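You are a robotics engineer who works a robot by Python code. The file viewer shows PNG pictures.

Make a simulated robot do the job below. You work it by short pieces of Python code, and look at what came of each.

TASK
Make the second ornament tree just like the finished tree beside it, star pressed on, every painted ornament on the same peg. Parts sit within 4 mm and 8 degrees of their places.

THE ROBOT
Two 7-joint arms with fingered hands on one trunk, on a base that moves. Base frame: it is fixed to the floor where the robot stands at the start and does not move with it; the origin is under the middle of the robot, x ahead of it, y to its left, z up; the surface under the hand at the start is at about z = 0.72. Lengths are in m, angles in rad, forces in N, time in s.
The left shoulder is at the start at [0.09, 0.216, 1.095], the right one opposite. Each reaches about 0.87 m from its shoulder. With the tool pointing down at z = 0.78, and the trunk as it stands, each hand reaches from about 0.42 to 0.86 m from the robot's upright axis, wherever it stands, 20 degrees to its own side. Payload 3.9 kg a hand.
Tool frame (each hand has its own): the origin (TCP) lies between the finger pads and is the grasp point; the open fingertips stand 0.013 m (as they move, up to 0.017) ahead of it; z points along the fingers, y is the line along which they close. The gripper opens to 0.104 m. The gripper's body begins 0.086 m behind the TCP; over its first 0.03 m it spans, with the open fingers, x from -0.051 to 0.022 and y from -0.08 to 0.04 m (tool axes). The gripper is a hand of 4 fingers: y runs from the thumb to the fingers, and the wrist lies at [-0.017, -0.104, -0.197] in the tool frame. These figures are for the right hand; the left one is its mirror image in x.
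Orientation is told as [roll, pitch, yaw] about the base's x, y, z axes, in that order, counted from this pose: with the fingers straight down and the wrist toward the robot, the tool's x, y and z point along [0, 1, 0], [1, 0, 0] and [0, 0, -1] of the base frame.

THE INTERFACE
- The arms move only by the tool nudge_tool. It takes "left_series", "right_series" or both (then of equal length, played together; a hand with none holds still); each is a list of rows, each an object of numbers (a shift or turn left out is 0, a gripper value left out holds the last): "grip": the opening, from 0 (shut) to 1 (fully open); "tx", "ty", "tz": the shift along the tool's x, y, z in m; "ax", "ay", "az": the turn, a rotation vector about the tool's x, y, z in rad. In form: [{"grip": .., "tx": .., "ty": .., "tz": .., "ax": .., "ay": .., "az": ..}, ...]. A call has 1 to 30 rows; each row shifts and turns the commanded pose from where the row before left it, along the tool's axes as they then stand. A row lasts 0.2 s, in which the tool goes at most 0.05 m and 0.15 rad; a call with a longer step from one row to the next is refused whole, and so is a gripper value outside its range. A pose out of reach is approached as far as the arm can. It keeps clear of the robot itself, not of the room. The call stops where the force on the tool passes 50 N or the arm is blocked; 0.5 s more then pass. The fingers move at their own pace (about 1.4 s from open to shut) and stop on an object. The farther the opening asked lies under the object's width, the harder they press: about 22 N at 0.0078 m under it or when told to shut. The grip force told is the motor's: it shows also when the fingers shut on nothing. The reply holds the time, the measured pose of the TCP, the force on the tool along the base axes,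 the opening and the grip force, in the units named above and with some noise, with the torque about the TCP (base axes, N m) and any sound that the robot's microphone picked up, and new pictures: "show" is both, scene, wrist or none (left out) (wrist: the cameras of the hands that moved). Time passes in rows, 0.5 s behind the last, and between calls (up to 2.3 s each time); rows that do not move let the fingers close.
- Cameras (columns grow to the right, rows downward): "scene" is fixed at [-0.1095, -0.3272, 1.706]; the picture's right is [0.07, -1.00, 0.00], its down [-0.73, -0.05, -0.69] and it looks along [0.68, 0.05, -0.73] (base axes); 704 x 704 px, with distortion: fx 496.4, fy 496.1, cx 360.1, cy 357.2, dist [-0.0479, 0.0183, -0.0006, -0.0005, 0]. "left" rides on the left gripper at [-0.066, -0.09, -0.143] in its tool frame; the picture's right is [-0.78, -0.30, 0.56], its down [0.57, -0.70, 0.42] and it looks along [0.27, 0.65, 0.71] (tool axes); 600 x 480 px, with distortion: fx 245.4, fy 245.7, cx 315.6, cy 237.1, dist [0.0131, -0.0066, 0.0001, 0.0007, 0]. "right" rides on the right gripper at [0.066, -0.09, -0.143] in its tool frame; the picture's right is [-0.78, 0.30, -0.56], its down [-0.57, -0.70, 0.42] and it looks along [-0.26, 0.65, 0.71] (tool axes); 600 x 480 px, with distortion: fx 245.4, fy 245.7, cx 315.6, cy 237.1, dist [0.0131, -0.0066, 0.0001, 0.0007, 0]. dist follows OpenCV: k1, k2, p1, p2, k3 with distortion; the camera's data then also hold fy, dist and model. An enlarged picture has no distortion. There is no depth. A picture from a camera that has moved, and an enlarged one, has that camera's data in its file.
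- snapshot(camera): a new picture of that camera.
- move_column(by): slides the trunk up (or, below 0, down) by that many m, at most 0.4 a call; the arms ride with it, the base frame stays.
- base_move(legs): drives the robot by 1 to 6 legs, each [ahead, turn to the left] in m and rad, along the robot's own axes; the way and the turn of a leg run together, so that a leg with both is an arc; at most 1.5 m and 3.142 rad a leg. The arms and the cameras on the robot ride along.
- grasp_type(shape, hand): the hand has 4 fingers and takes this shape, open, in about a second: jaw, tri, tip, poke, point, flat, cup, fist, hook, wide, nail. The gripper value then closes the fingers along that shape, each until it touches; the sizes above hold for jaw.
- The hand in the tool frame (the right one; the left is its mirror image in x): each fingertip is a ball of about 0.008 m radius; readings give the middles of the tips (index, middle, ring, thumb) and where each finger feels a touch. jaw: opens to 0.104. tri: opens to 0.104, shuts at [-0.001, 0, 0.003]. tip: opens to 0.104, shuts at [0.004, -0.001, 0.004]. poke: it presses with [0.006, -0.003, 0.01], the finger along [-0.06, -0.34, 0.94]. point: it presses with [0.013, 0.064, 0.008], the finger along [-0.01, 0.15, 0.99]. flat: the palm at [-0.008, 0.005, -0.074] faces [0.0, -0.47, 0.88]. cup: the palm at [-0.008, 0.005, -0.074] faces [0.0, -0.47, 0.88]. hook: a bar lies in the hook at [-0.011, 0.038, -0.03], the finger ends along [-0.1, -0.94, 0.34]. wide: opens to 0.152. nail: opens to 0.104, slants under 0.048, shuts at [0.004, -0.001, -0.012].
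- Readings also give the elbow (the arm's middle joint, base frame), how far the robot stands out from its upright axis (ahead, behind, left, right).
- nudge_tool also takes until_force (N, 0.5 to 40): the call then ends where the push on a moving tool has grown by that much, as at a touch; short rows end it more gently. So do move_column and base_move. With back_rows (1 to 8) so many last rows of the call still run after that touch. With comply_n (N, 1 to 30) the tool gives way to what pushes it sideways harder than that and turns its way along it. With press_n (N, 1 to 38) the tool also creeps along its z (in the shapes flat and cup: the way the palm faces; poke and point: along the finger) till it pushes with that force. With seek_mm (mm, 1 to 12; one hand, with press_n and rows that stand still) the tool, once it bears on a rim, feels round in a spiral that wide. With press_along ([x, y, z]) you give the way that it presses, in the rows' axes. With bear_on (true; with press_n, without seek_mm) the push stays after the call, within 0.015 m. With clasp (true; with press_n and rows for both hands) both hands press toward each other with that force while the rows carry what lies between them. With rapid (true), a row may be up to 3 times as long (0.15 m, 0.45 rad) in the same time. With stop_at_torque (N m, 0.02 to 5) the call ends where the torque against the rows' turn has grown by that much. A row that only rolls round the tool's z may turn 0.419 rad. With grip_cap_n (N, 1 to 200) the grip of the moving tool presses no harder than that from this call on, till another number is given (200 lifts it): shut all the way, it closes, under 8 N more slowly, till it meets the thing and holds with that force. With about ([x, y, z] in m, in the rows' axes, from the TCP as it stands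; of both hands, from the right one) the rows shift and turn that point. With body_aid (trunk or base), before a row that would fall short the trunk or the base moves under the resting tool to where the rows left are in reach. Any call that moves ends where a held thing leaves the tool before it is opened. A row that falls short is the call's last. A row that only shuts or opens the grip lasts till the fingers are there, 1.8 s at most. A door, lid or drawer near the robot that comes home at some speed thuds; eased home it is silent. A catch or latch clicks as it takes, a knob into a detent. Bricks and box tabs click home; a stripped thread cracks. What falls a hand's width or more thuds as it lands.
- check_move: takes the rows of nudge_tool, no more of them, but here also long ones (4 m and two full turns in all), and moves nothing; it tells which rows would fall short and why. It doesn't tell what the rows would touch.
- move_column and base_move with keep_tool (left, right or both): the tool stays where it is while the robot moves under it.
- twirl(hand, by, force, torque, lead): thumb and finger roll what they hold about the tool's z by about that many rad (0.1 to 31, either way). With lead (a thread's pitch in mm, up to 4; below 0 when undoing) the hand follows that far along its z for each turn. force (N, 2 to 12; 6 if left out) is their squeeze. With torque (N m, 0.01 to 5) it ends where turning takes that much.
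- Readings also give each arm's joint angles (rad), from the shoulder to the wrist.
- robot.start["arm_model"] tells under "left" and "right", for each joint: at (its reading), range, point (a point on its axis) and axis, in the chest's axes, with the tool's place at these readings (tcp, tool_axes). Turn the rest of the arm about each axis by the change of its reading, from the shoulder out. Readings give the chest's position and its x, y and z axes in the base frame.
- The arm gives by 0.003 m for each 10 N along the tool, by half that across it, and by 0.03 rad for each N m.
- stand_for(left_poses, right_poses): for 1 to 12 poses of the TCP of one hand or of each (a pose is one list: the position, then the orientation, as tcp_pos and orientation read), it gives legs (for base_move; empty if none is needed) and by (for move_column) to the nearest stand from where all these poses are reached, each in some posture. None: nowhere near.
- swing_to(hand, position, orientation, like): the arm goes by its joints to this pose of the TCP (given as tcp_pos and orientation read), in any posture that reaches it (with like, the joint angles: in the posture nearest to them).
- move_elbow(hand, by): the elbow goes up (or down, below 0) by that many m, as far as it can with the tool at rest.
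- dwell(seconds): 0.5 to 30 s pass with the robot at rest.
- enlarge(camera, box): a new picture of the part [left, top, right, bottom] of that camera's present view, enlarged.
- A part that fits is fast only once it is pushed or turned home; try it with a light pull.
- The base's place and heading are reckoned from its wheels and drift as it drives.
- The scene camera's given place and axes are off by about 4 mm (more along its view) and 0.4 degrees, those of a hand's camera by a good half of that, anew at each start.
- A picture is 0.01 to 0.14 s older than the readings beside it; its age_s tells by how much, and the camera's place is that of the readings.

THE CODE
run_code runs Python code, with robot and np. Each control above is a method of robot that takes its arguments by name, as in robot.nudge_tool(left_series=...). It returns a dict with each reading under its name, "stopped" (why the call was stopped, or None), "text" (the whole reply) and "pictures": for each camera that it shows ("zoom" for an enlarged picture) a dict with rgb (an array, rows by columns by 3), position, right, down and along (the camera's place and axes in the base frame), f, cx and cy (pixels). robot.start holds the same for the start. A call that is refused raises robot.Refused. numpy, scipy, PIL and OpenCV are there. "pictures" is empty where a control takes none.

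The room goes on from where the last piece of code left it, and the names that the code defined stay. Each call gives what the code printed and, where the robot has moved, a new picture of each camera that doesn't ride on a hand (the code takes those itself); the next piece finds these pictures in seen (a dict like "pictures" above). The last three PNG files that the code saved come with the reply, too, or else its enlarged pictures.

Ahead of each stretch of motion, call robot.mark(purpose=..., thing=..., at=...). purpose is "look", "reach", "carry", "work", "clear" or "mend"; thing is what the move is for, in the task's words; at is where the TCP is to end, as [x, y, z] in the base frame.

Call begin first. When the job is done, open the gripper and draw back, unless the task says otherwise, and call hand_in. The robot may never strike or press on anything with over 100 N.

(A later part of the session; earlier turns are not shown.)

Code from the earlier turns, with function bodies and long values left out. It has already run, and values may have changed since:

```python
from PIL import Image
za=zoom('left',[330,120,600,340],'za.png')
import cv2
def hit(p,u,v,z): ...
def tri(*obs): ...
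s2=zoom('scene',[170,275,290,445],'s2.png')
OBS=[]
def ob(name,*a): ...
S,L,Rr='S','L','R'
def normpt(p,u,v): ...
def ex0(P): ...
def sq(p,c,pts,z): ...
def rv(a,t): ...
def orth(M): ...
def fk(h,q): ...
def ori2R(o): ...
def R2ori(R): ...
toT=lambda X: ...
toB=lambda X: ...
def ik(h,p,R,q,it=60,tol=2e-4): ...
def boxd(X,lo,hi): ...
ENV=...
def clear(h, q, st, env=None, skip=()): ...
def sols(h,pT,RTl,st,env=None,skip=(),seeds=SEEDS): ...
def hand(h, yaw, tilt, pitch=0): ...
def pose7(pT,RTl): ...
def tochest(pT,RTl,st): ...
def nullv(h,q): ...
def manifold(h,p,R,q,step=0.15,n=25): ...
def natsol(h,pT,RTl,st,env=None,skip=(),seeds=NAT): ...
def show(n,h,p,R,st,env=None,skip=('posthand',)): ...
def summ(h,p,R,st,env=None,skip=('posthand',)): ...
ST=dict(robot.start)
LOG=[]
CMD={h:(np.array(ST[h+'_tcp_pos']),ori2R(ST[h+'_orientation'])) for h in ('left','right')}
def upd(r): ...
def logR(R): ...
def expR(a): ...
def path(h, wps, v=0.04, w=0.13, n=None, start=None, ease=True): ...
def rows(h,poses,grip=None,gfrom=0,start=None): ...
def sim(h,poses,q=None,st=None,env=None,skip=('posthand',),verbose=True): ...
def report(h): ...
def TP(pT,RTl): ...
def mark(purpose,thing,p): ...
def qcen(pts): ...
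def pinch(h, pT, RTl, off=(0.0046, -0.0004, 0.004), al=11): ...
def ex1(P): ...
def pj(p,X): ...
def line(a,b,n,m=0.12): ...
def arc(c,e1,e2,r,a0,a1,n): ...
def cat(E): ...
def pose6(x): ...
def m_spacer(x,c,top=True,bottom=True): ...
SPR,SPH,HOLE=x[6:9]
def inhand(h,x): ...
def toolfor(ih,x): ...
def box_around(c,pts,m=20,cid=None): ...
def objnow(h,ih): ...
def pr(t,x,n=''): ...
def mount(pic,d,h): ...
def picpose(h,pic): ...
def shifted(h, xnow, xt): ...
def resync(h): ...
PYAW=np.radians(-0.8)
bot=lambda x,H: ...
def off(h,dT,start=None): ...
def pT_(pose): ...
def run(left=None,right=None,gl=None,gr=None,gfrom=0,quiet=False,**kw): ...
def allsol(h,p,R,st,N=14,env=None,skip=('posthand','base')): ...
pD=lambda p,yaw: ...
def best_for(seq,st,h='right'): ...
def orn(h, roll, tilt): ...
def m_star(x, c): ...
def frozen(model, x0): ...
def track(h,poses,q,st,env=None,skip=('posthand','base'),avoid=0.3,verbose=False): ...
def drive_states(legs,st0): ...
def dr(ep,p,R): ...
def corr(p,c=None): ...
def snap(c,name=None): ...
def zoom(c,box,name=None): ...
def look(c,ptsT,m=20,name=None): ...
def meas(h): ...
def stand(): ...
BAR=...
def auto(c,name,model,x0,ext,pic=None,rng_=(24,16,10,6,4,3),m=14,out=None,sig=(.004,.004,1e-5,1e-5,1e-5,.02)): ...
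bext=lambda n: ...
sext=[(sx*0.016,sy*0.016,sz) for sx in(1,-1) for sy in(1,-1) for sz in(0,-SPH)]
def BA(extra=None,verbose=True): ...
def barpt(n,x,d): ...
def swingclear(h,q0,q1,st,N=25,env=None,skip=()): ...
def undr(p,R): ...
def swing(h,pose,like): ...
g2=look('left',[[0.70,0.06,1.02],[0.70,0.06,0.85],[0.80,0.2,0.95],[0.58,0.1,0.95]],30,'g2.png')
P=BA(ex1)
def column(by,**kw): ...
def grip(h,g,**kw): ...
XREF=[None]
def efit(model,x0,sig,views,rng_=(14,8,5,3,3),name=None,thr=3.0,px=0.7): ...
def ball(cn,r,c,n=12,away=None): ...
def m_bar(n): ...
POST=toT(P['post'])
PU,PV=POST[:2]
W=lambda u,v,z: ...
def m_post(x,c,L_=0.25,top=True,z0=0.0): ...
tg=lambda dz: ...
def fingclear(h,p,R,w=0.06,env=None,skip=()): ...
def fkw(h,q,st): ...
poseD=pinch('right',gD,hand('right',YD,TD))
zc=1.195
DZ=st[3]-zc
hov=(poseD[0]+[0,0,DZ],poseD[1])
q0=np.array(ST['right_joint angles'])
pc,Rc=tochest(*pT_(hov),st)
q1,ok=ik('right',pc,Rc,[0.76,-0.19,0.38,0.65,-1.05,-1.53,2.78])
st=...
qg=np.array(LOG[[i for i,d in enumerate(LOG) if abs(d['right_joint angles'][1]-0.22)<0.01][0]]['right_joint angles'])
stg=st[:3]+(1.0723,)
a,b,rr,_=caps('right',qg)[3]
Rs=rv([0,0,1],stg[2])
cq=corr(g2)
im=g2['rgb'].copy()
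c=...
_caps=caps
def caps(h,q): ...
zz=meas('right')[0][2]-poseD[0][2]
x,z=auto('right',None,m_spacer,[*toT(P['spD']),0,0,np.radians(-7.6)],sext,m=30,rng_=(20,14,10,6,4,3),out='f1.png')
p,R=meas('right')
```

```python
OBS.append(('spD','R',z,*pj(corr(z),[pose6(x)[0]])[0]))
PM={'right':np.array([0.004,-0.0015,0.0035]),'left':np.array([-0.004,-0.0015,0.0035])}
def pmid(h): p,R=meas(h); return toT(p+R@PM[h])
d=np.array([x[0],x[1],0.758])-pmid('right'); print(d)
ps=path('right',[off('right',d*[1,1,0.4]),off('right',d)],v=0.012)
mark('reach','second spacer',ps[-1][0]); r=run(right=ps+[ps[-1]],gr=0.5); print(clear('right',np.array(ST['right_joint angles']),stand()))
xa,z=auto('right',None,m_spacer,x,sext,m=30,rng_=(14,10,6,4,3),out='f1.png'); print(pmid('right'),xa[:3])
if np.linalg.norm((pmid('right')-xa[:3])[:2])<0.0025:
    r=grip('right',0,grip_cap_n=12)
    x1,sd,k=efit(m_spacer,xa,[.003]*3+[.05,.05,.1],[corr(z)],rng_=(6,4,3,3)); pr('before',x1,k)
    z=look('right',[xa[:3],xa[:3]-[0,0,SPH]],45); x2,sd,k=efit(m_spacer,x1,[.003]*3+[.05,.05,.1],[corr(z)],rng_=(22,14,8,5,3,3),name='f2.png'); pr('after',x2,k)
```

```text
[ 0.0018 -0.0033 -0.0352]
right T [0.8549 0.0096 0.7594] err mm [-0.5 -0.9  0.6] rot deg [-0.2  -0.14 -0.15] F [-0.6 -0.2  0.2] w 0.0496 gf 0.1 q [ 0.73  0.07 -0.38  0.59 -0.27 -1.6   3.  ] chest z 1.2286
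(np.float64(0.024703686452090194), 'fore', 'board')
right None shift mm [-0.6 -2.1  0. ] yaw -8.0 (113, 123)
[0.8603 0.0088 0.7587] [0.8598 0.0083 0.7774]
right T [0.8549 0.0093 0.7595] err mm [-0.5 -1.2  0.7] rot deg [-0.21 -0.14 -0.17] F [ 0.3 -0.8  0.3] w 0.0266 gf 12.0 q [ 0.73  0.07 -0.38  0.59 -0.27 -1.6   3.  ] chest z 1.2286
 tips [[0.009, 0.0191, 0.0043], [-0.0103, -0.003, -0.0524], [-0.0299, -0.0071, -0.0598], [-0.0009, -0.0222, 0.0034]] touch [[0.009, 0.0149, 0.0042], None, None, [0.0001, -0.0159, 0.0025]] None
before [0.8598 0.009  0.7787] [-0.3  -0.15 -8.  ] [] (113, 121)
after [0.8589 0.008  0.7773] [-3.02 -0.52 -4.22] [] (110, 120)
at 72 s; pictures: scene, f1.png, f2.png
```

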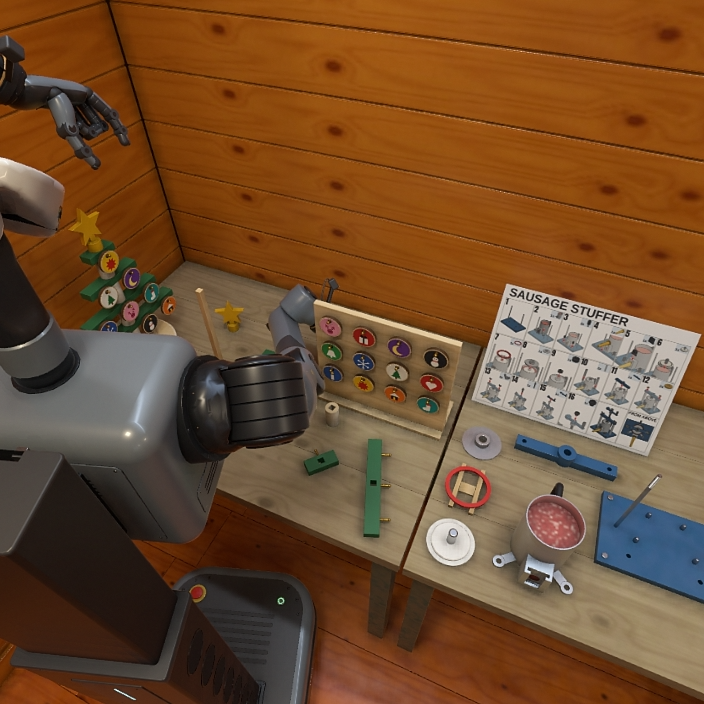

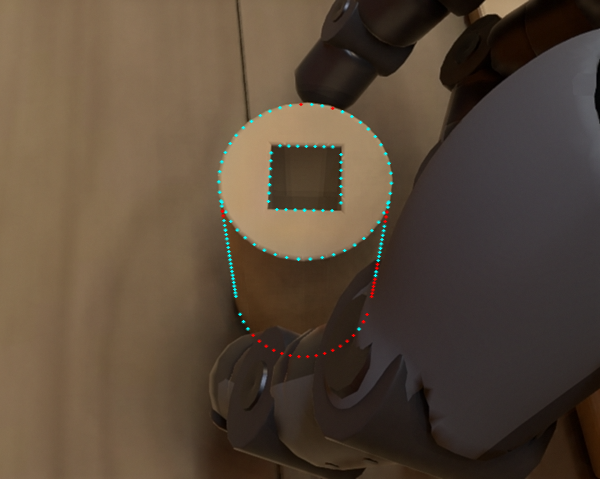

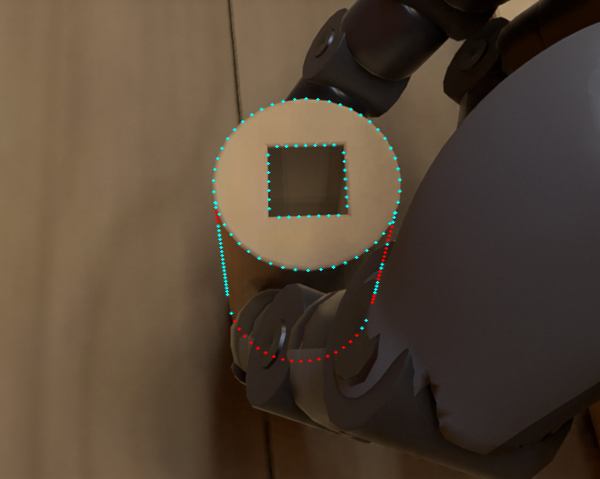

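```python
IH=inhand('right',x2)
mark('carry','second spacer',meas('right')[0]+[0,0,0.16]); r=column(0.16); report('right'); print(ST['right_fingertips'])
xk=objnow('right',IH); pr('kin',xk)
def fit_sp(h,xk,name='f2.png',others=(),sig=(.002,.002,.002,.04,.04,.06),rng_=(10,6,4,3,3)):
    z=look(h,[xk[:3],xk[:3]-[0,0,SPH]],32); vs=[corr(z)]+[corr(look(c,[xk[:3],xk[:3]-[0,0,SPH+0.02]],16)) for c in others]
    x,sd,k=efit(m_spacer,xk,sig,vs,rng_=rng_,name=name); pr('fit',x,k); return x,vs
x,vs=fit_sp('right',xk)
IH=inhand('right',x); st=stand(); yw=PYAW+np.pi/2; zt=POST[2]+SPH
W=lambda u,v,z,f:toolfor(IH,[u,v,z,0,0,x[5]+(yw-x[5])*f])
ps=path('right',[W(0.85,0.04,1.04,0.1),W(0.77,0.15,1.13,0.5),W(0.65,0.22,zt+0.025,0.9),W(PU+0.012,PV-0.004,zt+0.013,1),W(PU,PV,zt+0.008,1)],v=0.04,w=0.13)
t=track('right',ps,ST['right_joint angles'],st,skip=(),verbose=3); fc=min((fingclear('right',*a,w=0.03) for a in ps),key=lambda c:c[0]); print(t[0],t[1],t[3],fc); c=robot.check_move(right_series=rows('right',ps))['text'].split('\n')[0]; print(c)
```

```text
right T [0.8557 0.0098 0.9194] err mm [ 0.2 -0.7  0.6] rot deg [-0.32 -0.05 -0.13] F [-0.5  0.3  0.4] w 0.0265 gf 12.0 q [ 0.73  0.08 -0.39  0.59 -0.26 -1.6   3.  ] chest z 1.3876
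[[0.0088, 0.0204, 0.0041], [-0.0112, -0.0029, -0.0575], [-0.0296, -0.0046, -0.0632], [0.0, -0.0216, 0.003]]
kin [0.8597 0.0086 0.9372] [-3.13 -0.43 -4.18] [] 
fit [0.8598 0.0083 0.9375] [-2.23 -0.63 -5.05] [] (105, 116)
    0 [0.855 0.014 0.937]  [ 0.68  0.06 -0.29  0.72 -0.38 -1.65  2.91] 0.045 ('palm', 'board')
    3 [0.841 0.051 1.036]  [ 0.56 -0.01 -0.2   1.18 -0.58 -1.81  2.54] 0.061 ('elbow', 'self')
    6 [0.798 0.114 1.091]  [ 0.43 -0.13 -0.25  1.5  -0.72 -1.78  2.16] 0.017 ('elbow', 'self')
    9 [0.743 0.166 1.124]  [ 0.31 -0.13 -0.42  1.77 -0.66 -1.76  1.88] -0.019 ('elbow', 'self')
    12 [0.678 0.202 1.146]  [ 0.18 -0.12 -0.57  2.01 -0.58 -1.74  1.62] -0.051 ('elbow', 'self')
    15 [0.592 0.236 1.136]  [ 0.02 -0.06 -0.79  2.17 -0.53 -1.69  1.49] -0.035 ('elbow', 'self')
(-0.051, 'elbow', 'self', 12) 0.09 True (0.033, 'ring', 'post')
every row is in reach
at 75 s; pictures: scene, f2.png
```

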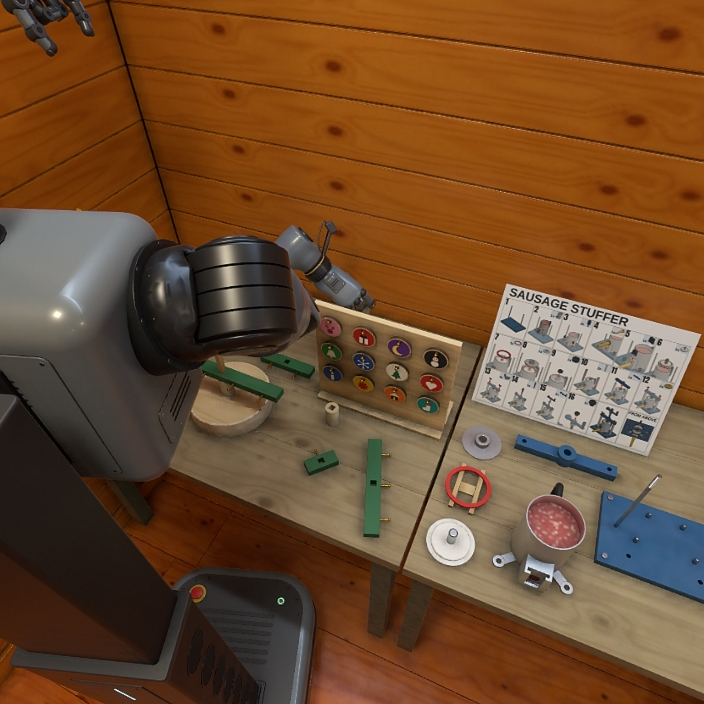

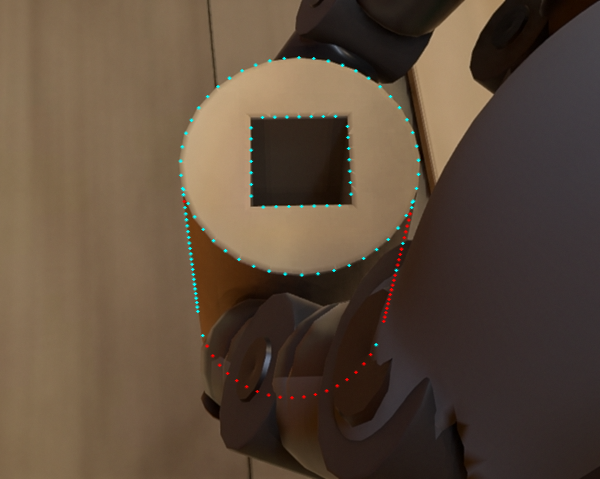

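```python
def post_in(c,name=None,L_=0.08):
    z=look(c,[POST,POST-[0,0,L_]],12); x,sd,k=efit(lambda x,c:m_post(x,c,L_),[*POST,0,0,PYAW],[.003,.003,1e-5,1e-5,1e-5,.01],[corr(z)],rng_=(24,14,8,5,3),name=name,thr=1.5); pr('post in '+c,x,k); return x
plx=post_in('left','f1.png')
mark('carry','second spacer',ps[-1][0]); r=run(right=ps+[ps[-1]]); print(clear('right',np.array(ST['right_joint angles']),stand()))
xk=objnow('right',IH); pr('kin',xk)
xr,vs=fit_sp('right',xk)
zl=look('left',[xk[:3],xk[:3]-[0,0,0.12]],14); xl,sd,k=efit(m_spacer,xr,[.003,.003,1e-5,.02,.02,.03],[corr(zl)],rng_=(24,14,8,5,3,3),name='f3.png',thr=1.5); pr('L',xl,k); print(sd)
print('R: bottom-post',(bot(xr,SPH)-POST)*1000,' L: bottom-post',(bot(xl,SPH)-plx[:3])*1000)
```

```text
post in left [0.5844 0.2451 1.0855] [ 0.   -0.   -0.21] [] (47, 56)
right T [0.582  0.2396 1.1309] err mm [ 1.4 -0.3 -0.3] rot deg [-0.07 -0.28 -0.27] F [0.7 0.6 0.6] w 0.0265 gf 12.2 q [ 0.26  0.27 -0.94  2.24 -0.26 -1.8   1.87] chest z 1.3881
(np.float64(0.05015931880107291), 'fore0', 'self')
kin [0.5838 0.2441 1.149 ] [-0.08 -0.28 88.93] [] 
fit [0.5841 0.2444 1.1486] [-0.03 -0.19 89.11] [] (108, 119)
L [0.5827 0.2437 1.1486] [-0.57  1.97 88.98] [] (127, 137)
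[0.     0.     0.     0.0007 0.0011 0.0067]
R: bottom-post [ 1.7543 -0.0264  7.3789]  L: bottom-post [-3.6388 -1.9923  7.4153]
at 78 s; pictures: scene, f1.png, f2.png, f3.png
```

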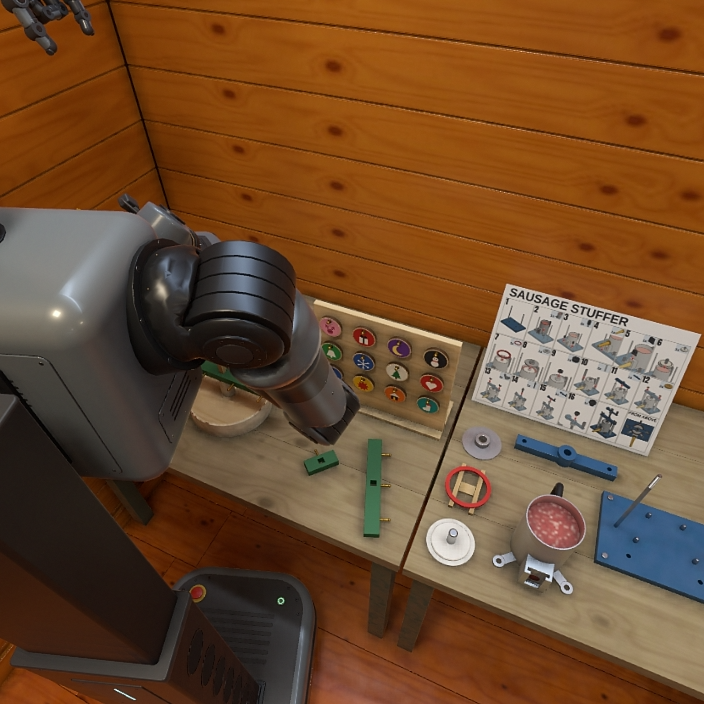

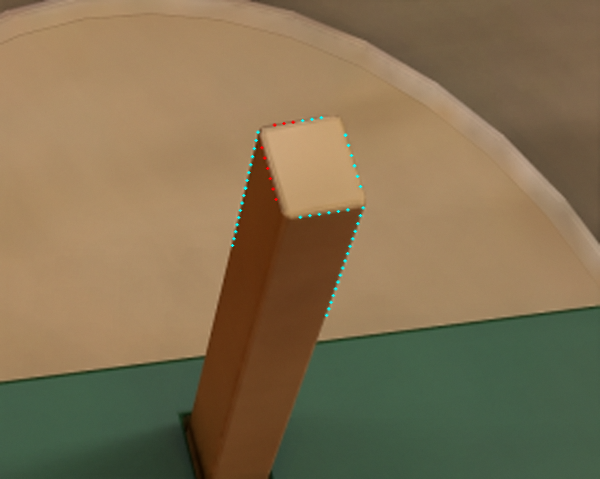

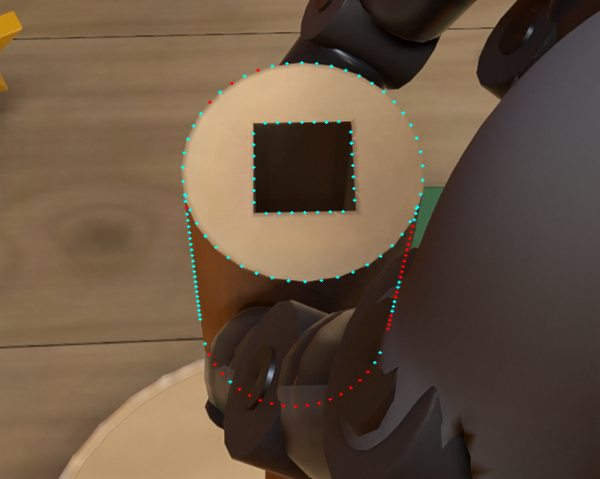

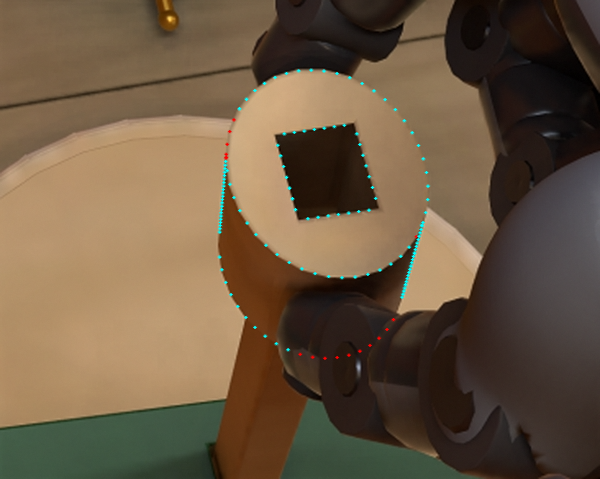

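```python
def shiftpx(a,b,box):
    A,B=[cv2.cvtColor(z['rgb'],cv2.COLOR_RGB2GRAY).astype(np.float32)[box[1]:box[3],box[0]:box[2]] for z in (a,b)]
    w=np.eye(2,3,dtype=np.float32); cc,w=cv2.findTransformECC(A,B,w,cv2.MOTION_TRANSLATION,(3,200,1e-6),None,3); return w[:,2],cc
s2b=zoom('scene',[170,275,290,445],'s2b.png'); print('foot shift px',shiftpx(s2,s2b,(170,560,420,690)),'mm/px',1.28/s2['f']*1000)
BAR[2][:3]=toT(P['b2h']); x2_,z=auto('left',None,m_bar(2),BAR[2],bext(2),rng_=(14,8,5,3),out='f1.png')
x4_,z=auto('left',None,m_bar(4),[PU,PV,0.8452,0,0,PYAW],[(0.02,0.16,0),(-0.04,0.16,0),(0,-0.05,0)],rng_=(14,8,5,3),out='f2.png')
pl,sd,k=efit(lambda x,c:m_post(x,c,0.235,False,0.09),[*POST,0,0,PYAW],[.003,.003,1e-5,1e-5,1e-5,1e-5],[corr(zl)],rng_=(14,8,5,3,3)); pr('post L',pl,k); print(ST['chest axes'],ST['chest position'],ST['robot x, y, heading'])
```

```text
foot shift px (array([0.5398, 0.2967], dtype=float32), 0.9776273034019727) mm/px 0.6277587052476704
left None shift mm [ 1.  -2.9  0. ] yaw -1.3 (111, 128)
left None shift mm [ 1.  -1.8 -0. ] yaw -1.3 (138, 159)
post L [0.5828 0.2425 1.0855] [-0.   0.  -0.8] [] (48, 49)
[[0.9999, -0.0109, -0.0003], [0.0109, 0.9999, -0.0001], [0.0003, 0.0001, 1.0]] [0.1732, 0.0282, 1.3881] [0.1692, 0.0253, -0.015]
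at 78 s; pictures: s2b.png, f1.png, f2.png
```

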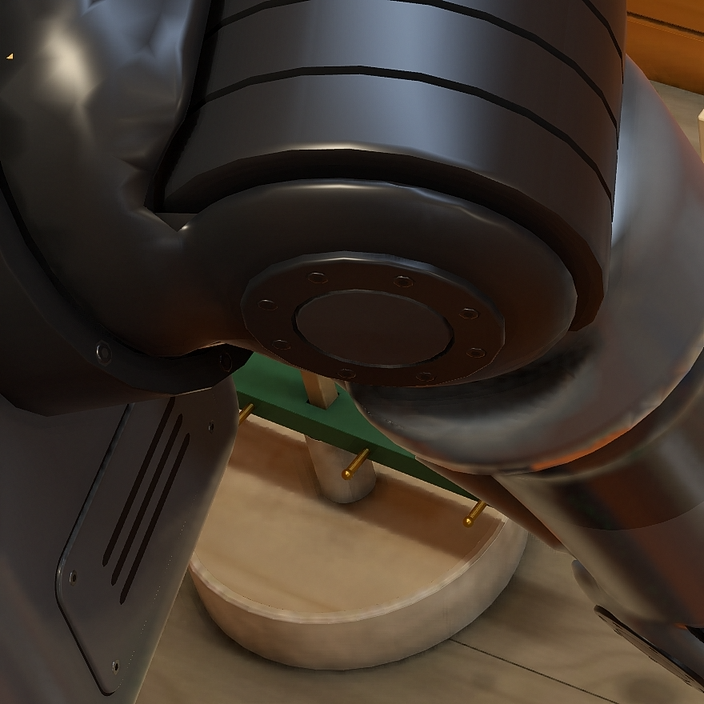

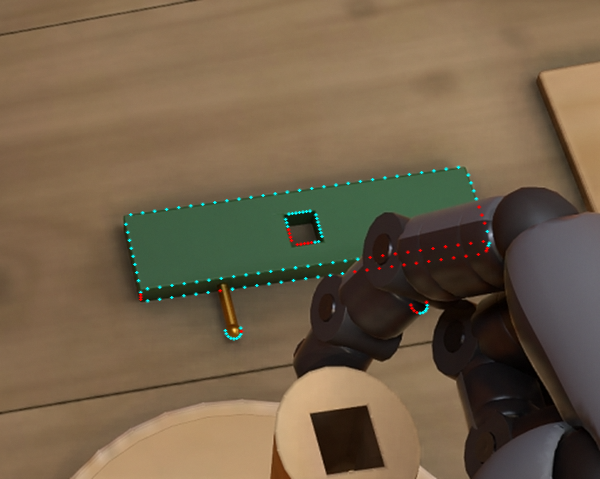

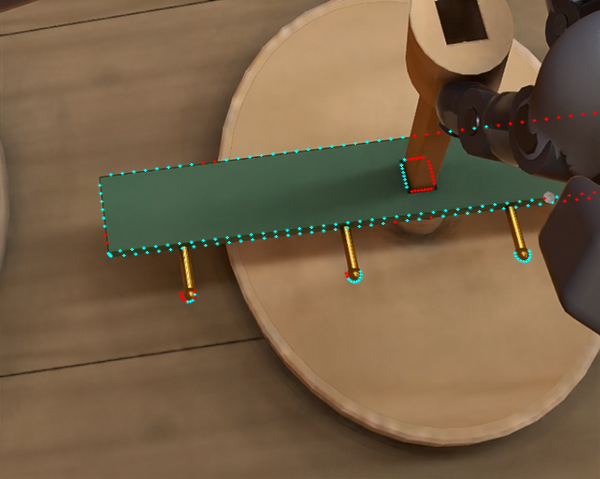

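```python
def m_foot(x,c):
    p,R=pose6(x); r=x[6] if len(x)>6 else FOOTR; H=x[7] if len(x)>7 else 0.05; e1,e2,e3=R.T
    pr_=pose6(x if XREF[0] is None else XREF[0])[0]; d=(c-pr_)*[1,1,0]; f1=d/np.linalg.norm(d); f2=np.cross([0,0,1.],f1)
    return cat([arc(p,f1,f2,r,np.pi*0.5,np.pi*1.5,60),arc(p-H*e3,f1,f2,r,-1.1,1.1,50)])
xf,sd,k=efit(m_foot,[PU,PV,0.772,0,0,0,0.1025,0.05],[.003,.003,1e-5,1e-5,1e-5,1e-5,.003,.002],[corr(s2,S),corr(zc,L)],rng_=(8,5,3,3),name='f1.png',thr=1.5); pr('foot',xf,k)
zf=look('left',[[PU-.11,PV-.11,.772],[PU+.11,PV+.11,.772],[PU-.11,PV+.11,.72],[PU+.11,PV-.11,.72]],3)
xf2,sd,k=efit(m_foot,xf,[.003,.003,1e-5,1e-5,1e-5,1e-5,1e-5,1e-5],[corr(zf)],rng_=(8,5,3,3),name='f2.png',thr=1.5); pr('foot now',xf2,k)
zz_=look('left',[[PU,PV,0.845],[PU,PV,0.95]],10,'f3.png')
```

```text
Traceback (most recent call last):
  File "code77", line 6, in <module>
    xf,sd,k=efit(m_foot,[PU,PV,0.772,0,0,0,0.1025,0.05],[.003,.003,1e-5,1e-5,1e-5,1e-5,.003,.002],[corr(s2,S),corr(zc,L)],rng_=(8,5,3,3),name='f1.png',thr=1.5); pr('foot',xf,k)
                                                                                                              ~~~~^^^^^^
  File "code48", line 6, in corr
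    c=c or p['cid']; k=COR[c]; R0_=camR(p); R=R0_@expR(k[:3]); q=dict(p); pos=np.array(p['position'])+R0_@k[3:]
                                   ~~~~^^^
  File "code4", line 7, in camR
    M=np.array([p['right'],p['down'],p['along']]).T
                ~^^^^^^^^^
TypeError: 'float' object is not subscriptable
at 78 s; pictures: none, as the robot has not moved
```

```python
xf,sd,k=efit(m_foot,[PU,PV,0.772,0,0,0,0.1025,0.05],[.003,.003,1e-5,1e-5,1e-5,1e-5,.003,.002],[corr(s2,S),corr(za,L)],rng_=(8,5,3,3),name='f1.png',thr=1.5); pr('foot',xf,k)
zf=look('left',[[PU-.11,PV-.11,.772],[PU+.11,PV+.11,.772],[PU-.11,PV+.11,.72],[PU+.11,PV-.11,.72]],3)
xf2,sd,k=efit(m_foot,xf,[.003,.003,1e-5,1e-5,1e-5,1e-5,1e-5,1e-5],[corr(zf)],rng_=(8,5,3,3),name='f2.png',thr=1.5); pr('foot now',xf2,k)
zz_=look('left',[[PU,PV,0.845],[PU,PV,0.95]],10,'f3.png')
```

```text
foot [0.5827 0.2452 0.772 ] [ 0. -0.  0.] [0.0987 0.0487] (189, 192)
foot now [0.5838 0.2425 0.772 ] [ 0. -0.  0.] [0.0987 0.0487] (66, 83)
at 78 s; pictures: f1.png, f2.png, f3.png
```

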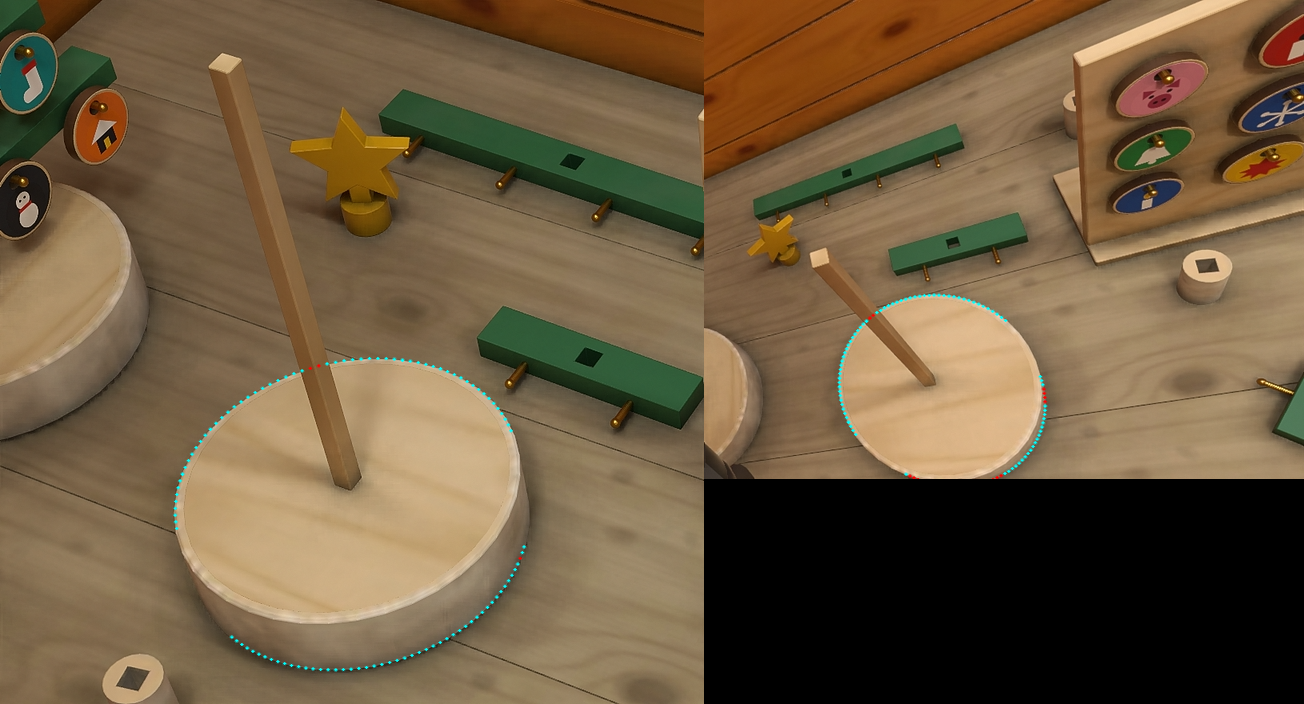

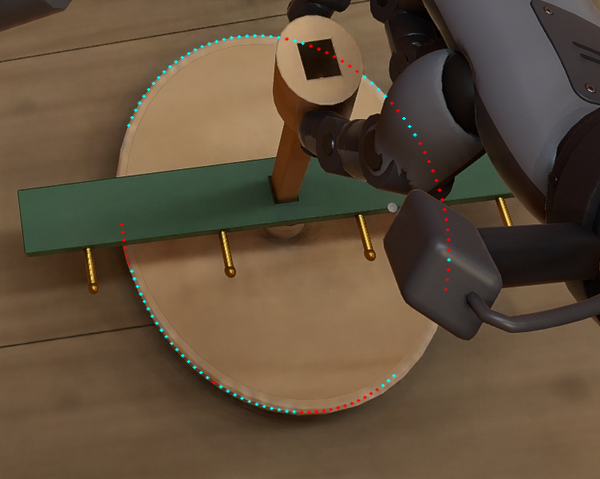

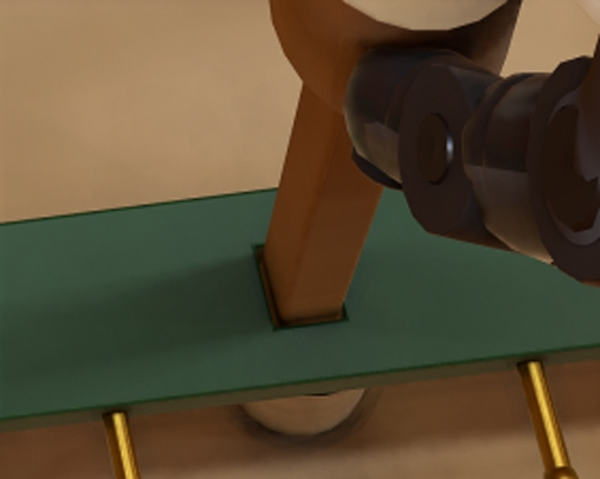

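```python
def thread(h,xn,yaw,steps=(0,-0.002,-0.005,-0.009,-0.013,-0.017,-0.021),thing='',uf=3):
    global IH
    ps=[shifted(h,xn,[PU,PV,xn[2]+dz,0,0,yaw]) for dz in steps]; IH=inhand(h,xn)
    mark('carry',thing,ps[-1][0]); r=run(**{h:ps},until_force=uf); xk=objnow(h,IH); pr('kin',xk); return xk,r
xn=np.array([PU-0.0006,PV+0.0008,1.1486,*np.radians([-0.4,1.9,89.0])])
xk,r=thread('right',xn,PYAW+np.pi/2,thing='second spacer')
zl=look('left',[xk[:3],xk[:3]-[0,0,0.12]],14); xl,sd,k=efit(m_spacer,xk,[.003,.003,1e-5,.02,.02,.03],[corr(zl)],rng_=(24,14,8,5,3,3),name='f3.png',thr=1.5); pr('L',xl,k)
xr,vs=fit_sp('right',xk)
```

```text
right T [0.5824 0.2393 1.1089] err mm [ 0.6  0.1 -1.3] rot deg [ 0.02  0.27 -0.33] F [ 0.4 -1.4  0.3] w 0.0266 gf 11.4 q [ 0.22  0.31 -0.96  2.21 -0.3  -1.71  1.9 ] chest z 1.3881
kin [0.5819 0.2447 1.1266] [ 0.1   0.54 89.14] [] 
L [0.5834 0.2434 1.1266] [-0.84  0.76 89.16] [] (123, 133)
fit [0.5835 0.2442 1.1279] [-0.74  0.32 89.1 ] [] (104, 110)
at 80 s; pictures: scene, f3.png, f2.png
```

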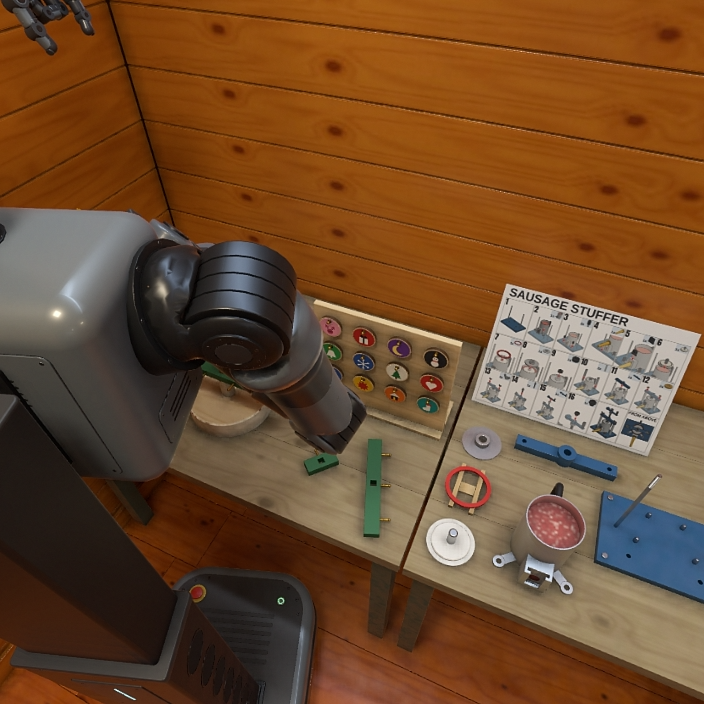

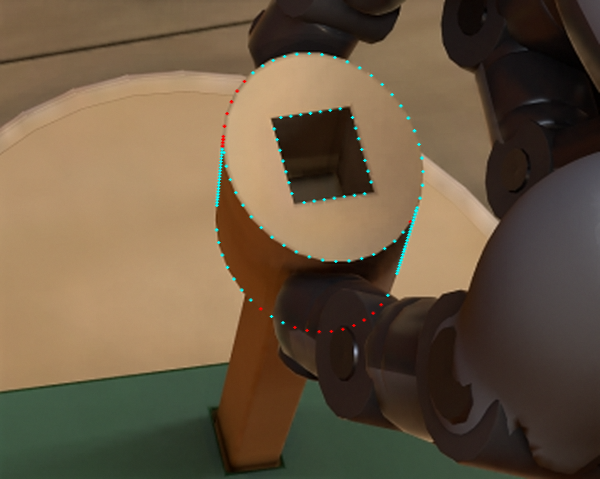

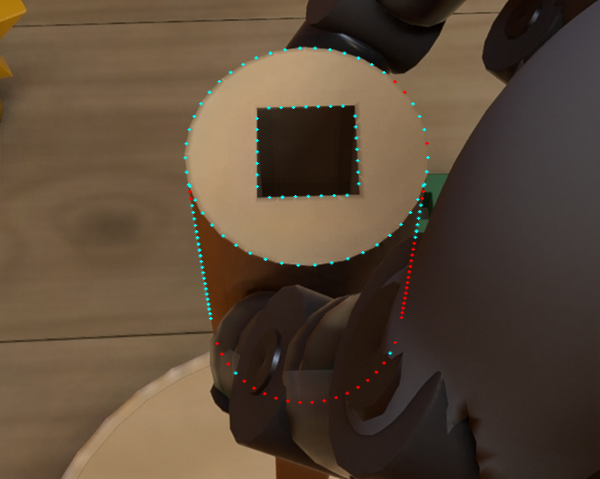

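```python
st=stand(); dz=0.8452+SPH-1.127
cs={h:min((clear(h,np.array(ST[h+'_joint angles']),st[:3]+(st[3]+dz*t,),skip=('posthand',)) for t in np.linspace(0,1,8)),key=lambda c:c[0]) for h in CMD}; print(cs)
if min(c[0] for c in cs.values())>0.02:
    mark('carry','second spacer',meas('right')[0]+[0,0,dz]); r=column(dz+0.007); report('right')
    r=column(-0.011,until_force=3); report('right'); xk=objnow('right',IH); pr('kin',xk)
    xr,vs=fit_sp('right',xk,others=('left',))
```

```text
{'left': (np.float64(0.09463197243898586), 'elbow', 'walll'), 'right': (np.float64(0.044408682570022756), 'fore0', 'self')}
right T [0.5829 0.2385 0.8907] err mm [ 1.2 -0.7 -0.4] rot deg [ 0.18  0.12 -0.37] F [ 0.7 -0.4 -0.4] w 0.0262 gf 12.5 q [ 0.22  0.32 -0.97  2.21 -0.29 -1.71  1.92] chest z 1.1706
STOPPED the force on the tool changed by as much as was asked; the commanded pose is now the measured one
right T [0.583  0.2391 0.8825] err mm [0. 0. 0.] rot deg [ 0.12  0.2  -0.39] F [1.2 0.5 0.5] w 0.0261 gf 12.0 q [ 0.22  0.32 -0.97  2.22 -0.29 -1.71  1.92] chest z 1.1613
kin [0.5825 0.2444 0.9002] [ 0.19  0.48 89.08] [] 
fit [0.5831 0.2442 0.8983] [-0.09 -0.21 87.39] [] (131, 174)
at 85 s; pictures: scene, f2.png
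```

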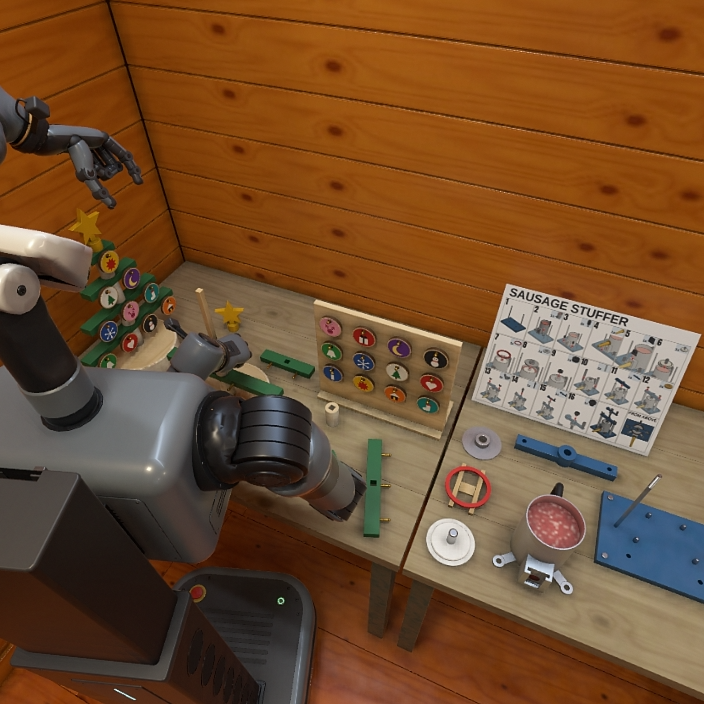

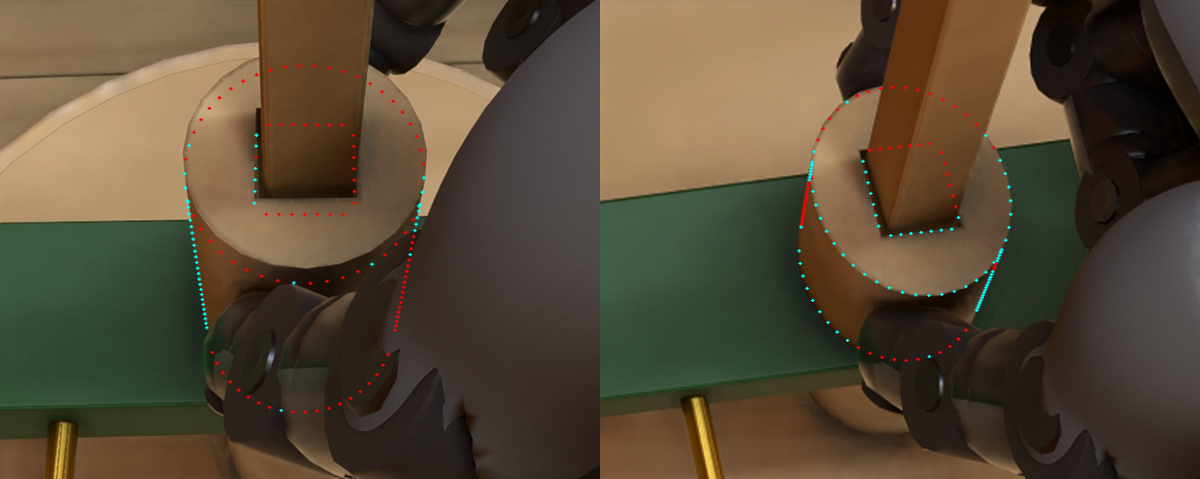

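```python
resync('right'); resync('left')
ENV['sp2']=([PU-.016,PV-.016,0.84],[PU+.016,PV+.016,0.901]); ENV['base']=([PU-.1,PV-.1,0.7],[PU+.1,PV+.1,0.772])
BAR[2]=[*toT(P['b2h']),0,0,np.radians(-1.35)]; st=stand(); print(st,BAR[2])
for ti in (6,14,20):
    g2_=barpt(2,BAR[2],0.057); g2_[2]=0.737; H2=hand('left',-1.35,ti); pc,Rc=tochest(g2_,H2,st)
    for fam,seed in (('-',[0.9,0.4,-1.0,1.3,0.6,-0.8,1.0]),('+',[0.9,0.5,-1.0,1.2,-2.3,0.8,-2.2])):
        q,ok=ik('left',pc,Rc,seed); print(ti,fam,ok,fingclear('left',*TP(g2_,H2),w=0.046,skip=('table',)))
        if ok:
            for qq in manifold('left',pc,Rc,q,0.45,4): c=clear('left',qq,st,skip=('base',)); print('    ',np.round(qq,2),round(c[0],3),c[1:],'ez %.2f'%(fk('left',qq)[2][3][2]+st[3]))
```

```text
(np.float64(0.15292367656740888), np.float64(0.08484716084610738), np.float64(0.33480448940725066), np.float64(1.161308599422594)) [np.float64(0.7514568260491423), np.float64(0.18200820563689754), np.float64(0.7394308042327665), 0, 0, np.float64(-0.02356194490192345)]
6 - True (0.009, 'th0', 'base')
     [ 0.44 -0.17 -0.41  1.26 -0.   -1.05  0.26] -0.021 ('fore', 'post') ez 0.91
     [ 0.52  0.05 -0.66  1.3   0.17 -1.02  0.49] -0.034 ('fore', 'post') ez 0.92
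     [ 0.64  0.25 -0.91  1.34  0.33 -0.96  0.72] -0.033 ('fore', 'post') ez 0.94
     [ 0.81  0.4  -1.17  1.37  0.46 -0.87  0.95] -0.037 ('wrist', 'sp2') ez 0.98
     [ 1.    0.49 -1.44  1.4   0.55 -0.76  1.19] -0.043 ('wrist', 'sp2') ez 1.03
     [ 1.2   0.52 -1.72  1.41  0.6  -0.63  1.43] -0.04 ('wrist', 'sp2') ez 1.08
     [ 1.39  0.49 -1.99  1.41  0.59 -0.5   1.7 ] -0.024 ('wrist', 'sp2') ez 1.13
     [ 1.55  0.42 -2.22  1.39  0.52 -0.38  2.  ] -0.007 ('wrist', 'sp2') ez 1.16
6 + True (0.009, 'th0', 'base')
     [ 0.64  0.22 -0.56  1.18 -2.69  0.96 -2.86] 0.014 ('wrist', 'sp2') ez 0.95
     [ 0.79  0.36 -0.83  1.16 -2.5   0.87 -2.67] 0.014 ('wrist', 'sp2') ez 0.99
     [ 0.97  0.45 -1.12  1.14 -2.33  0.76 -2.5 ] 0.015 ('wrist', 'sp2') ez 1.03
     [ 1.17  0.49 -1.43  1.12 -2.16  0.64 -2.34] 0.014 ('wrist', 'sp2') ez 1.08
     [ 1.36  0.47 -1.73  1.11 -1.99  0.5  -2.19] 0.014 ('wrist', 'sp2') ez 1.12
     [ 1.54  0.4  -2.03  1.09 -1.8   0.35 -2.07] 0.014 ('wrist', 'sp2') ez 1.16
     [ 1.68  0.28 -2.31  1.08 -1.57  0.2  -2.02] 0.014 ('wrist', 'sp2') ez 1.19
14 - True (0.009, 'th0', 'base')
     [ 0.44 -0.15 -0.35  1.28  0.15 -1.03  0.21] -0.023 ('fore', 'post') ez 0.91
     [ 0.5   0.07 -0.6   1.32  0.32 -0.98  0.44] -0.023 ('fore', 'post') ez 0.92
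     [ 0.62  0.27 -0.86  1.35  0.47 -0.89  0.67] -0.024 ('wrist', 'sp2') ez 0.94
     [ 0.78  0.42 -1.12  1.38  0.57 -0.77  0.9 ] -0.035 ('wrist', 'sp2') ez 0.98
     [ 0.96  0.52 -1.39  1.4   0.64 -0.64  1.14] -0.033 ('wrist', 'sp2') ez 1.03
     [ 1.15  0.56 -1.67  1.4   0.64 -0.51  1.4 ] -0.02 ('wrist', 'sp2') ez 1.07
     [ 1.32  0.54 -1.92  1.39  0.58 -0.38  1.68] -0.006 ('wrist', 'bar4') ez 1.11
     [ 1.44  0.5  -2.11  1.36  0.44 -0.27  2.  ] -0.007 ('wrist', 'bar4') ez 1.14
14 + True (0.009, 'th0', 'base')
     [ 0.61  0.22 -0.5   1.14 -2.53  0.89 -2.95] 0.025 ('wrist', 'sp2') ez 0.94
     [ 0.75  0.37 -0.78  1.12 -2.34  0.79 -2.78] 0.025 ('wrist', 'sp2') ez 0.98
     [ 0.92  0.48 -1.08  1.1  -2.15  0.66 -2.63] 0.025 ('wrist', 'sp2') ez 1.02
     [ 1.1   0.52 -1.39  1.09 -1.97  0.53 -2.5 ] 0.025 ('wrist', 'sp2') ez 1.06
     [ 1.29  0.52 -1.7   1.08 -1.78  0.38 -2.4 ] 0.025 ('wrist', 'sp2') ez 1.11
     [ 1.45  0.47 -1.99  1.07 -1.54  0.24 -2.35] 0.025 ('wrist', 'sp2') ez 1.14
     [ 1.55  0.41 -2.2   1.08 -1.26  0.12 -2.45] 0.025 ('wrist', 'sp2') ez 1.16
20 - True (0.008, 'th0', 'base')
     [ 0.44 -0.35 -0.05  1.24  0.1  -1.06 -0.03] -0.022 ('fore', 'post') ez 0.93
     [ 0.44 -0.13 -0.32  1.28  0.28 -1.03  0.18] -0.011 ('fore', 'post') ez 0.91
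     [ 0.5   0.09 -0.57  1.32  0.44 -0.95  0.4 ] -0.009 ('wrist', 'sp2') ez 0.92
     [ 0.61  0.29 -0.82  1.35  0.58 -0.84  0.62] -0.02 ('wrist', 'sp2') ez 0.94
     [ 0.76  0.44 -1.09  1.38  0.68 -0.7   0.85] -0.025 ('wrist', 'sp2') ez 0.98
     [ 0.93  0.54 -1.36  1.39  0.73 -0.56  1.09] -0.019 ('wrist', 'sp2') ez 1.02
     [ 1.11  0.58 -1.63  1.39  0.71 -0.41  1.35] -0.007 ('wrist', 'sp2') ez 1.07
     [ 1.26  0.57 -1.86  1.37  0.6  -0.29  1.65] -0.013 ('wrist', 'bar4') ez 1.10
     [ 1.36  0.55 -2.02  1.33  0.41 -0.19  1.97] -0.017 ('wrist', 'bar4') ez 1.12
20 + True (0.008, 'th0', 'base')
     [ 0.72  0.37 -0.75  1.08 -2.19  0.73 -2.89] 0.035 ('fore', 'bar4') ez 0.97
     [ 0.87  0.48 -1.05  1.06 -1.98  0.6  -2.77] 0.037 ('wrist', 'sp2') ez 1.01
     [ 1.05  0.54 -1.36  1.06 -1.77  0.46 -2.68] 0.037 ('wrist', 'sp2') ez 1.05
     [ 1.21  0.55 -1.66  1.05 -1.53  0.31 -2.65] 0.037 ('wrist', 'sp2') ez 1.09
     [ 1.34  0.52 -1.9   1.06 -1.24  0.19 -2.73] 0.037 ('wrist', 'sp2') ez 1.11
     [ 1.41  0.5  -2.06  1.09 -0.92  0.1  -2.92] 0.037 ('wrist', 'sp2') ez 1.13
at 85 s; pictures: none, as the robot has not moved
```

```python
def caps(h,q): return [(a,b,{'fore':0.034,'fore0':0.046,'wrist':0.042,'flange':0.038}.get(n,r),n) for a,b,r,n in _caps(h,q)]
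E3=dict(ENV); E3['bar3']=([PU-0.039,PV-0.115,0.90],[PU+0.016,PV+0.115,0.919]); E3['sp3']=([PU-.016,PV-.016,0.9],[PU+.016,PV+.016,0.975])
res=[]
for h,env,ds in (('right',E3,(-0.057,-0.02)),('left',ENV,(0.057,))):
  for d in ds:
    for ti in ((0,8) if d==-0.057 else (18,) if d==-0.02 else (10,18)):
      for pit in (0,7):
        for zc_ in ((1.16,1.26,1.34) if h=='right' else (1.08,1.16,1.24)):
            s_=st[:3]+(zc_,); g=barpt(2,BAR[2],d); g[2]=0.738; H2=hand(h,-1.35,ti,pit); pc,Rc=tochest(g,H2,s_); q,ok=ik(h,pc,Rc,[0.8,0.5,-1.0,1.4,0.4,-0.8,1.2])
            if ok:
                ms=[qq for qq in manifold(h,pc,Rc,q,0.35,5) if qq[1]>0.1]; cl=[clear(h,qq,s_,env,skip=('base',)) for qq in ms]
                if cl: i=int(np.argmax([c[0] for c in cl])); res.append((round(cl[i][0],3),cl[i][1:],h,d,ti,pit,zc_,np.round(ms[i],2),[int(c[0]*1000) for c in cl]))
for h in ('right','left'):
    for a in sorted([a for a in res if a[2]==h],key=lambda a:-a[0])[:6]: print(*a)
```

```text
0.01 ('flange', 'board') right -0.057 0 7 1.16 [ 1.46  0.88 -2.1   1.8   0.72 -0.88  2.1 ] [-22, -17, -20, -21, -16, -10, -2, 4, 9]
0.01 ('flange', 'board') right -0.057 0 7 1.26 [ 1.31  0.67 -2.21  1.5   0.61 -0.74  2.25] [-22, -17, -21, -20, -14, -6, 2, 9, 9]
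0.01 ('flange', 'board') right -0.057 0 7 1.34 [ 1.17  0.45 -2.32  1.17  0.61 -0.6   2.34] [-19, -21, -19, -12, -3, 6, 9, 9]
0.009 ('wrist', 'bar3') right -0.057 0 0 1.34 [ 1.13  0.46 -2.3   1.18  0.41 -0.72  2.48] [-40, -31, -21, -12, -4, 0, 5, 8]
0.007 ('wrist', 'bar3') right -0.057 0 0 1.26 [ 1.27  0.66 -2.21  1.52  0.43 -0.85  2.38] [-36, -40, -36, -26, -16, -8, -1, 3, 6]
0.007 ('flange', 'board') right -0.02 18 0 1.16 [ 1.27  0.95 -2.01  1.78  0.22 -0.78  2.49] [-35, -32, -20, -8, -6, -5, 0, 6, 7]
0.017 ('wrist', 'bar4') left 0.057 18 7 1.16 [ 1.55  0.43 -2.21  1.33  1.01 -0.12  1.62] [5, 9, 3, 0, -1, 0, 6, 17]
0.017 ('wrist', 'bar4') left 0.057 18 7 1.24 [ 1.36  0.26 -2.27  1.03  0.99 -0.03  1.62] [4, 6, 7, 1, -1, 0, 5, 17]
0.008 ('wrist', 'sp2') left 0.057 18 7 1.08 [ 1.75  0.54 -2.19  1.53  1.29 -0.19  1.43] [1, 6, 2, 0, -1, 0, 2, 7]
0.007 ('wrist', 'sp2') left 0.057 10 7 1.24 [ 1.43  0.21 -2.36  1.06  0.89 -0.14  1.78] [-12, -9, -5, -10, -11, -5, 6]
0.006 ('wrist', 'bar4') left 0.057 10 0 1.24 [ 1.32  0.31 -2.21  1.07  0.28 -0.22  2.16] [-30, -23, -31, -35, -25, -11, 2, 5]
0.004 ('wrist', 'bar4') left 0.057 10 0 1.16 [ 1.51  0.46 -2.18  1.38  0.47 -0.32  2.03] [-27, -24, -31, -36, -28, -16, -2, 3]
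at 85 s; pictures: none, as the robot has not moved
```

```python
res=[]
for d in (-0.057,-0.022):
  for ti in ((-10,-5,0) if d==-0.057 else (0,6,12)):
    for pit in (0,6):
      for zc_ in (1.16,1.26):
        s_=st[:3]+(zc_,); g=barpt(2,BAR[2],d); g[2]=0.738; H2=hand('right',-1.35,ti,pit); pc,Rc=tochest(g,H2,s_); q,ok=ik('right',pc,Rc,[0.6,0.5,-1.0,1.6,0.1,-1.1,1.5])
        if ok:
            ms=[qq for qq in manifold('right',pc,Rc,q,0.3,5) if qq[1]>0.1]; cl=[clear('right',qq,s_,skip=('base',)) for qq in ms]
            i=int(np.argmax([c[0] for c in cl])); res.append((round(cl[i][0],3),cl[i][1:],d,ti,pit,zc_,np.round(ms[i],2),[(round(float(qq[2]),1),int(c[0]*1000)) for qq,c in zip(ms,cl)]))
for a in sorted(res,key=lambda a:-a[0])[:8]: print(*a)
print(ST['right_joint angles'])
```

```text
0.032 ('wrist', 'bar4') -0.057 -10 6 1.26 [ 1.11  0.64 -1.89  1.43  0.64 -1.05  1.9 ] [(-0.6, 18), (-0.8, 23), (-0.9, 25), (-1.1, 25), (-1.3, 26), (-1.5, 27), (-1.7, 29), (-1.9, 32), (-2.1, 27)]
0.03 ('wrist', 'bar4') -0.022 0 6 1.26 [ 1.08  0.65 -1.86  1.42  0.56 -0.92  2.  ] [(-0.5, 16), (-0.7, 21), (-0.9, 27), (-1.1, 26), (-1.3, 26), (-1.5, 27), (-1.7, 28), (-1.9, 30), (-2.1, 26)]
0.029 ('fore0', 'discs') -0.057 -10 6 1.16 [ 1.2   0.84 -1.75  1.73  0.71 -1.23  1.81] [(-0.6, 15), (-0.7, 20), (-0.9, 26), (-1.0, 25), (-1.2, 26), (-1.4, 27), (-1.6, 28), (-1.8, 29), (-1.9, 26)]
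0.029 ('flange', 'board') -0.022 6 6 1.26 [ 0.32  0.29 -0.68  1.32 -0.03 -1.06  1.19] [(-0.5, 28), (-0.7, 29), (-0.9, 26), (-1.0, 24), (-1.2, 23), (-1.4, 23), (-1.6, 24), (-1.8, 26), (-2.0, 24)]
0.028 ('fore0', 'discs') -0.022 0 6 1.16 [ 1.17  0.84 -1.72  1.72  0.65 -1.1   1.9 ] [(-0.5, 14), (-0.7, 19), (-0.8, 25), (-1.0, 27), (-1.1, 26), (-1.3, 26), (-1.5, 27), (-1.7, 27), (-1.9, 25)]
0.028 ('fore', 'bar4') -0.022 6 6 1.16 [ 0.34  0.36 -0.63  1.63  0.06 -1.33  1.13] [(-0.5, 23), (-0.6, 28), (-0.8, 27), (-0.9, 25), (-1.1, 23), (-1.3, 23), (-1.5, 23), (-1.7, 24), (-1.9, 26)]
0.021 ('wrist', 'bar4') -0.057 -10 0 1.26 [ 1.23  0.6  -2.1   1.46  0.58 -1.03  2.13] [(-0.6, 9), (-0.8, 8), (-1.0, 8), (-1.1, 9), (-1.3, 10), (-1.5, 12), (-1.7, 14), (-1.9, 17), (-2.1, 21)]
0.021 ('wrist', 'bar4') -0.057 -5 0 1.26 [ 1.2   0.66 -2.08  1.49  0.49 -0.97  2.19] [(-0.6, 12), (-0.8, 10), (-0.9, 10), (-1.1, 10), (-1.3, 10), (-1.5, 12), (-1.7, 14), (-1.9, 17), (-2.1, 20)]
[0.223, 0.325, -0.969, 2.215, -0.293, -1.712, 1.916]
at 85 s; pictures: none, as the robot has not moved
```

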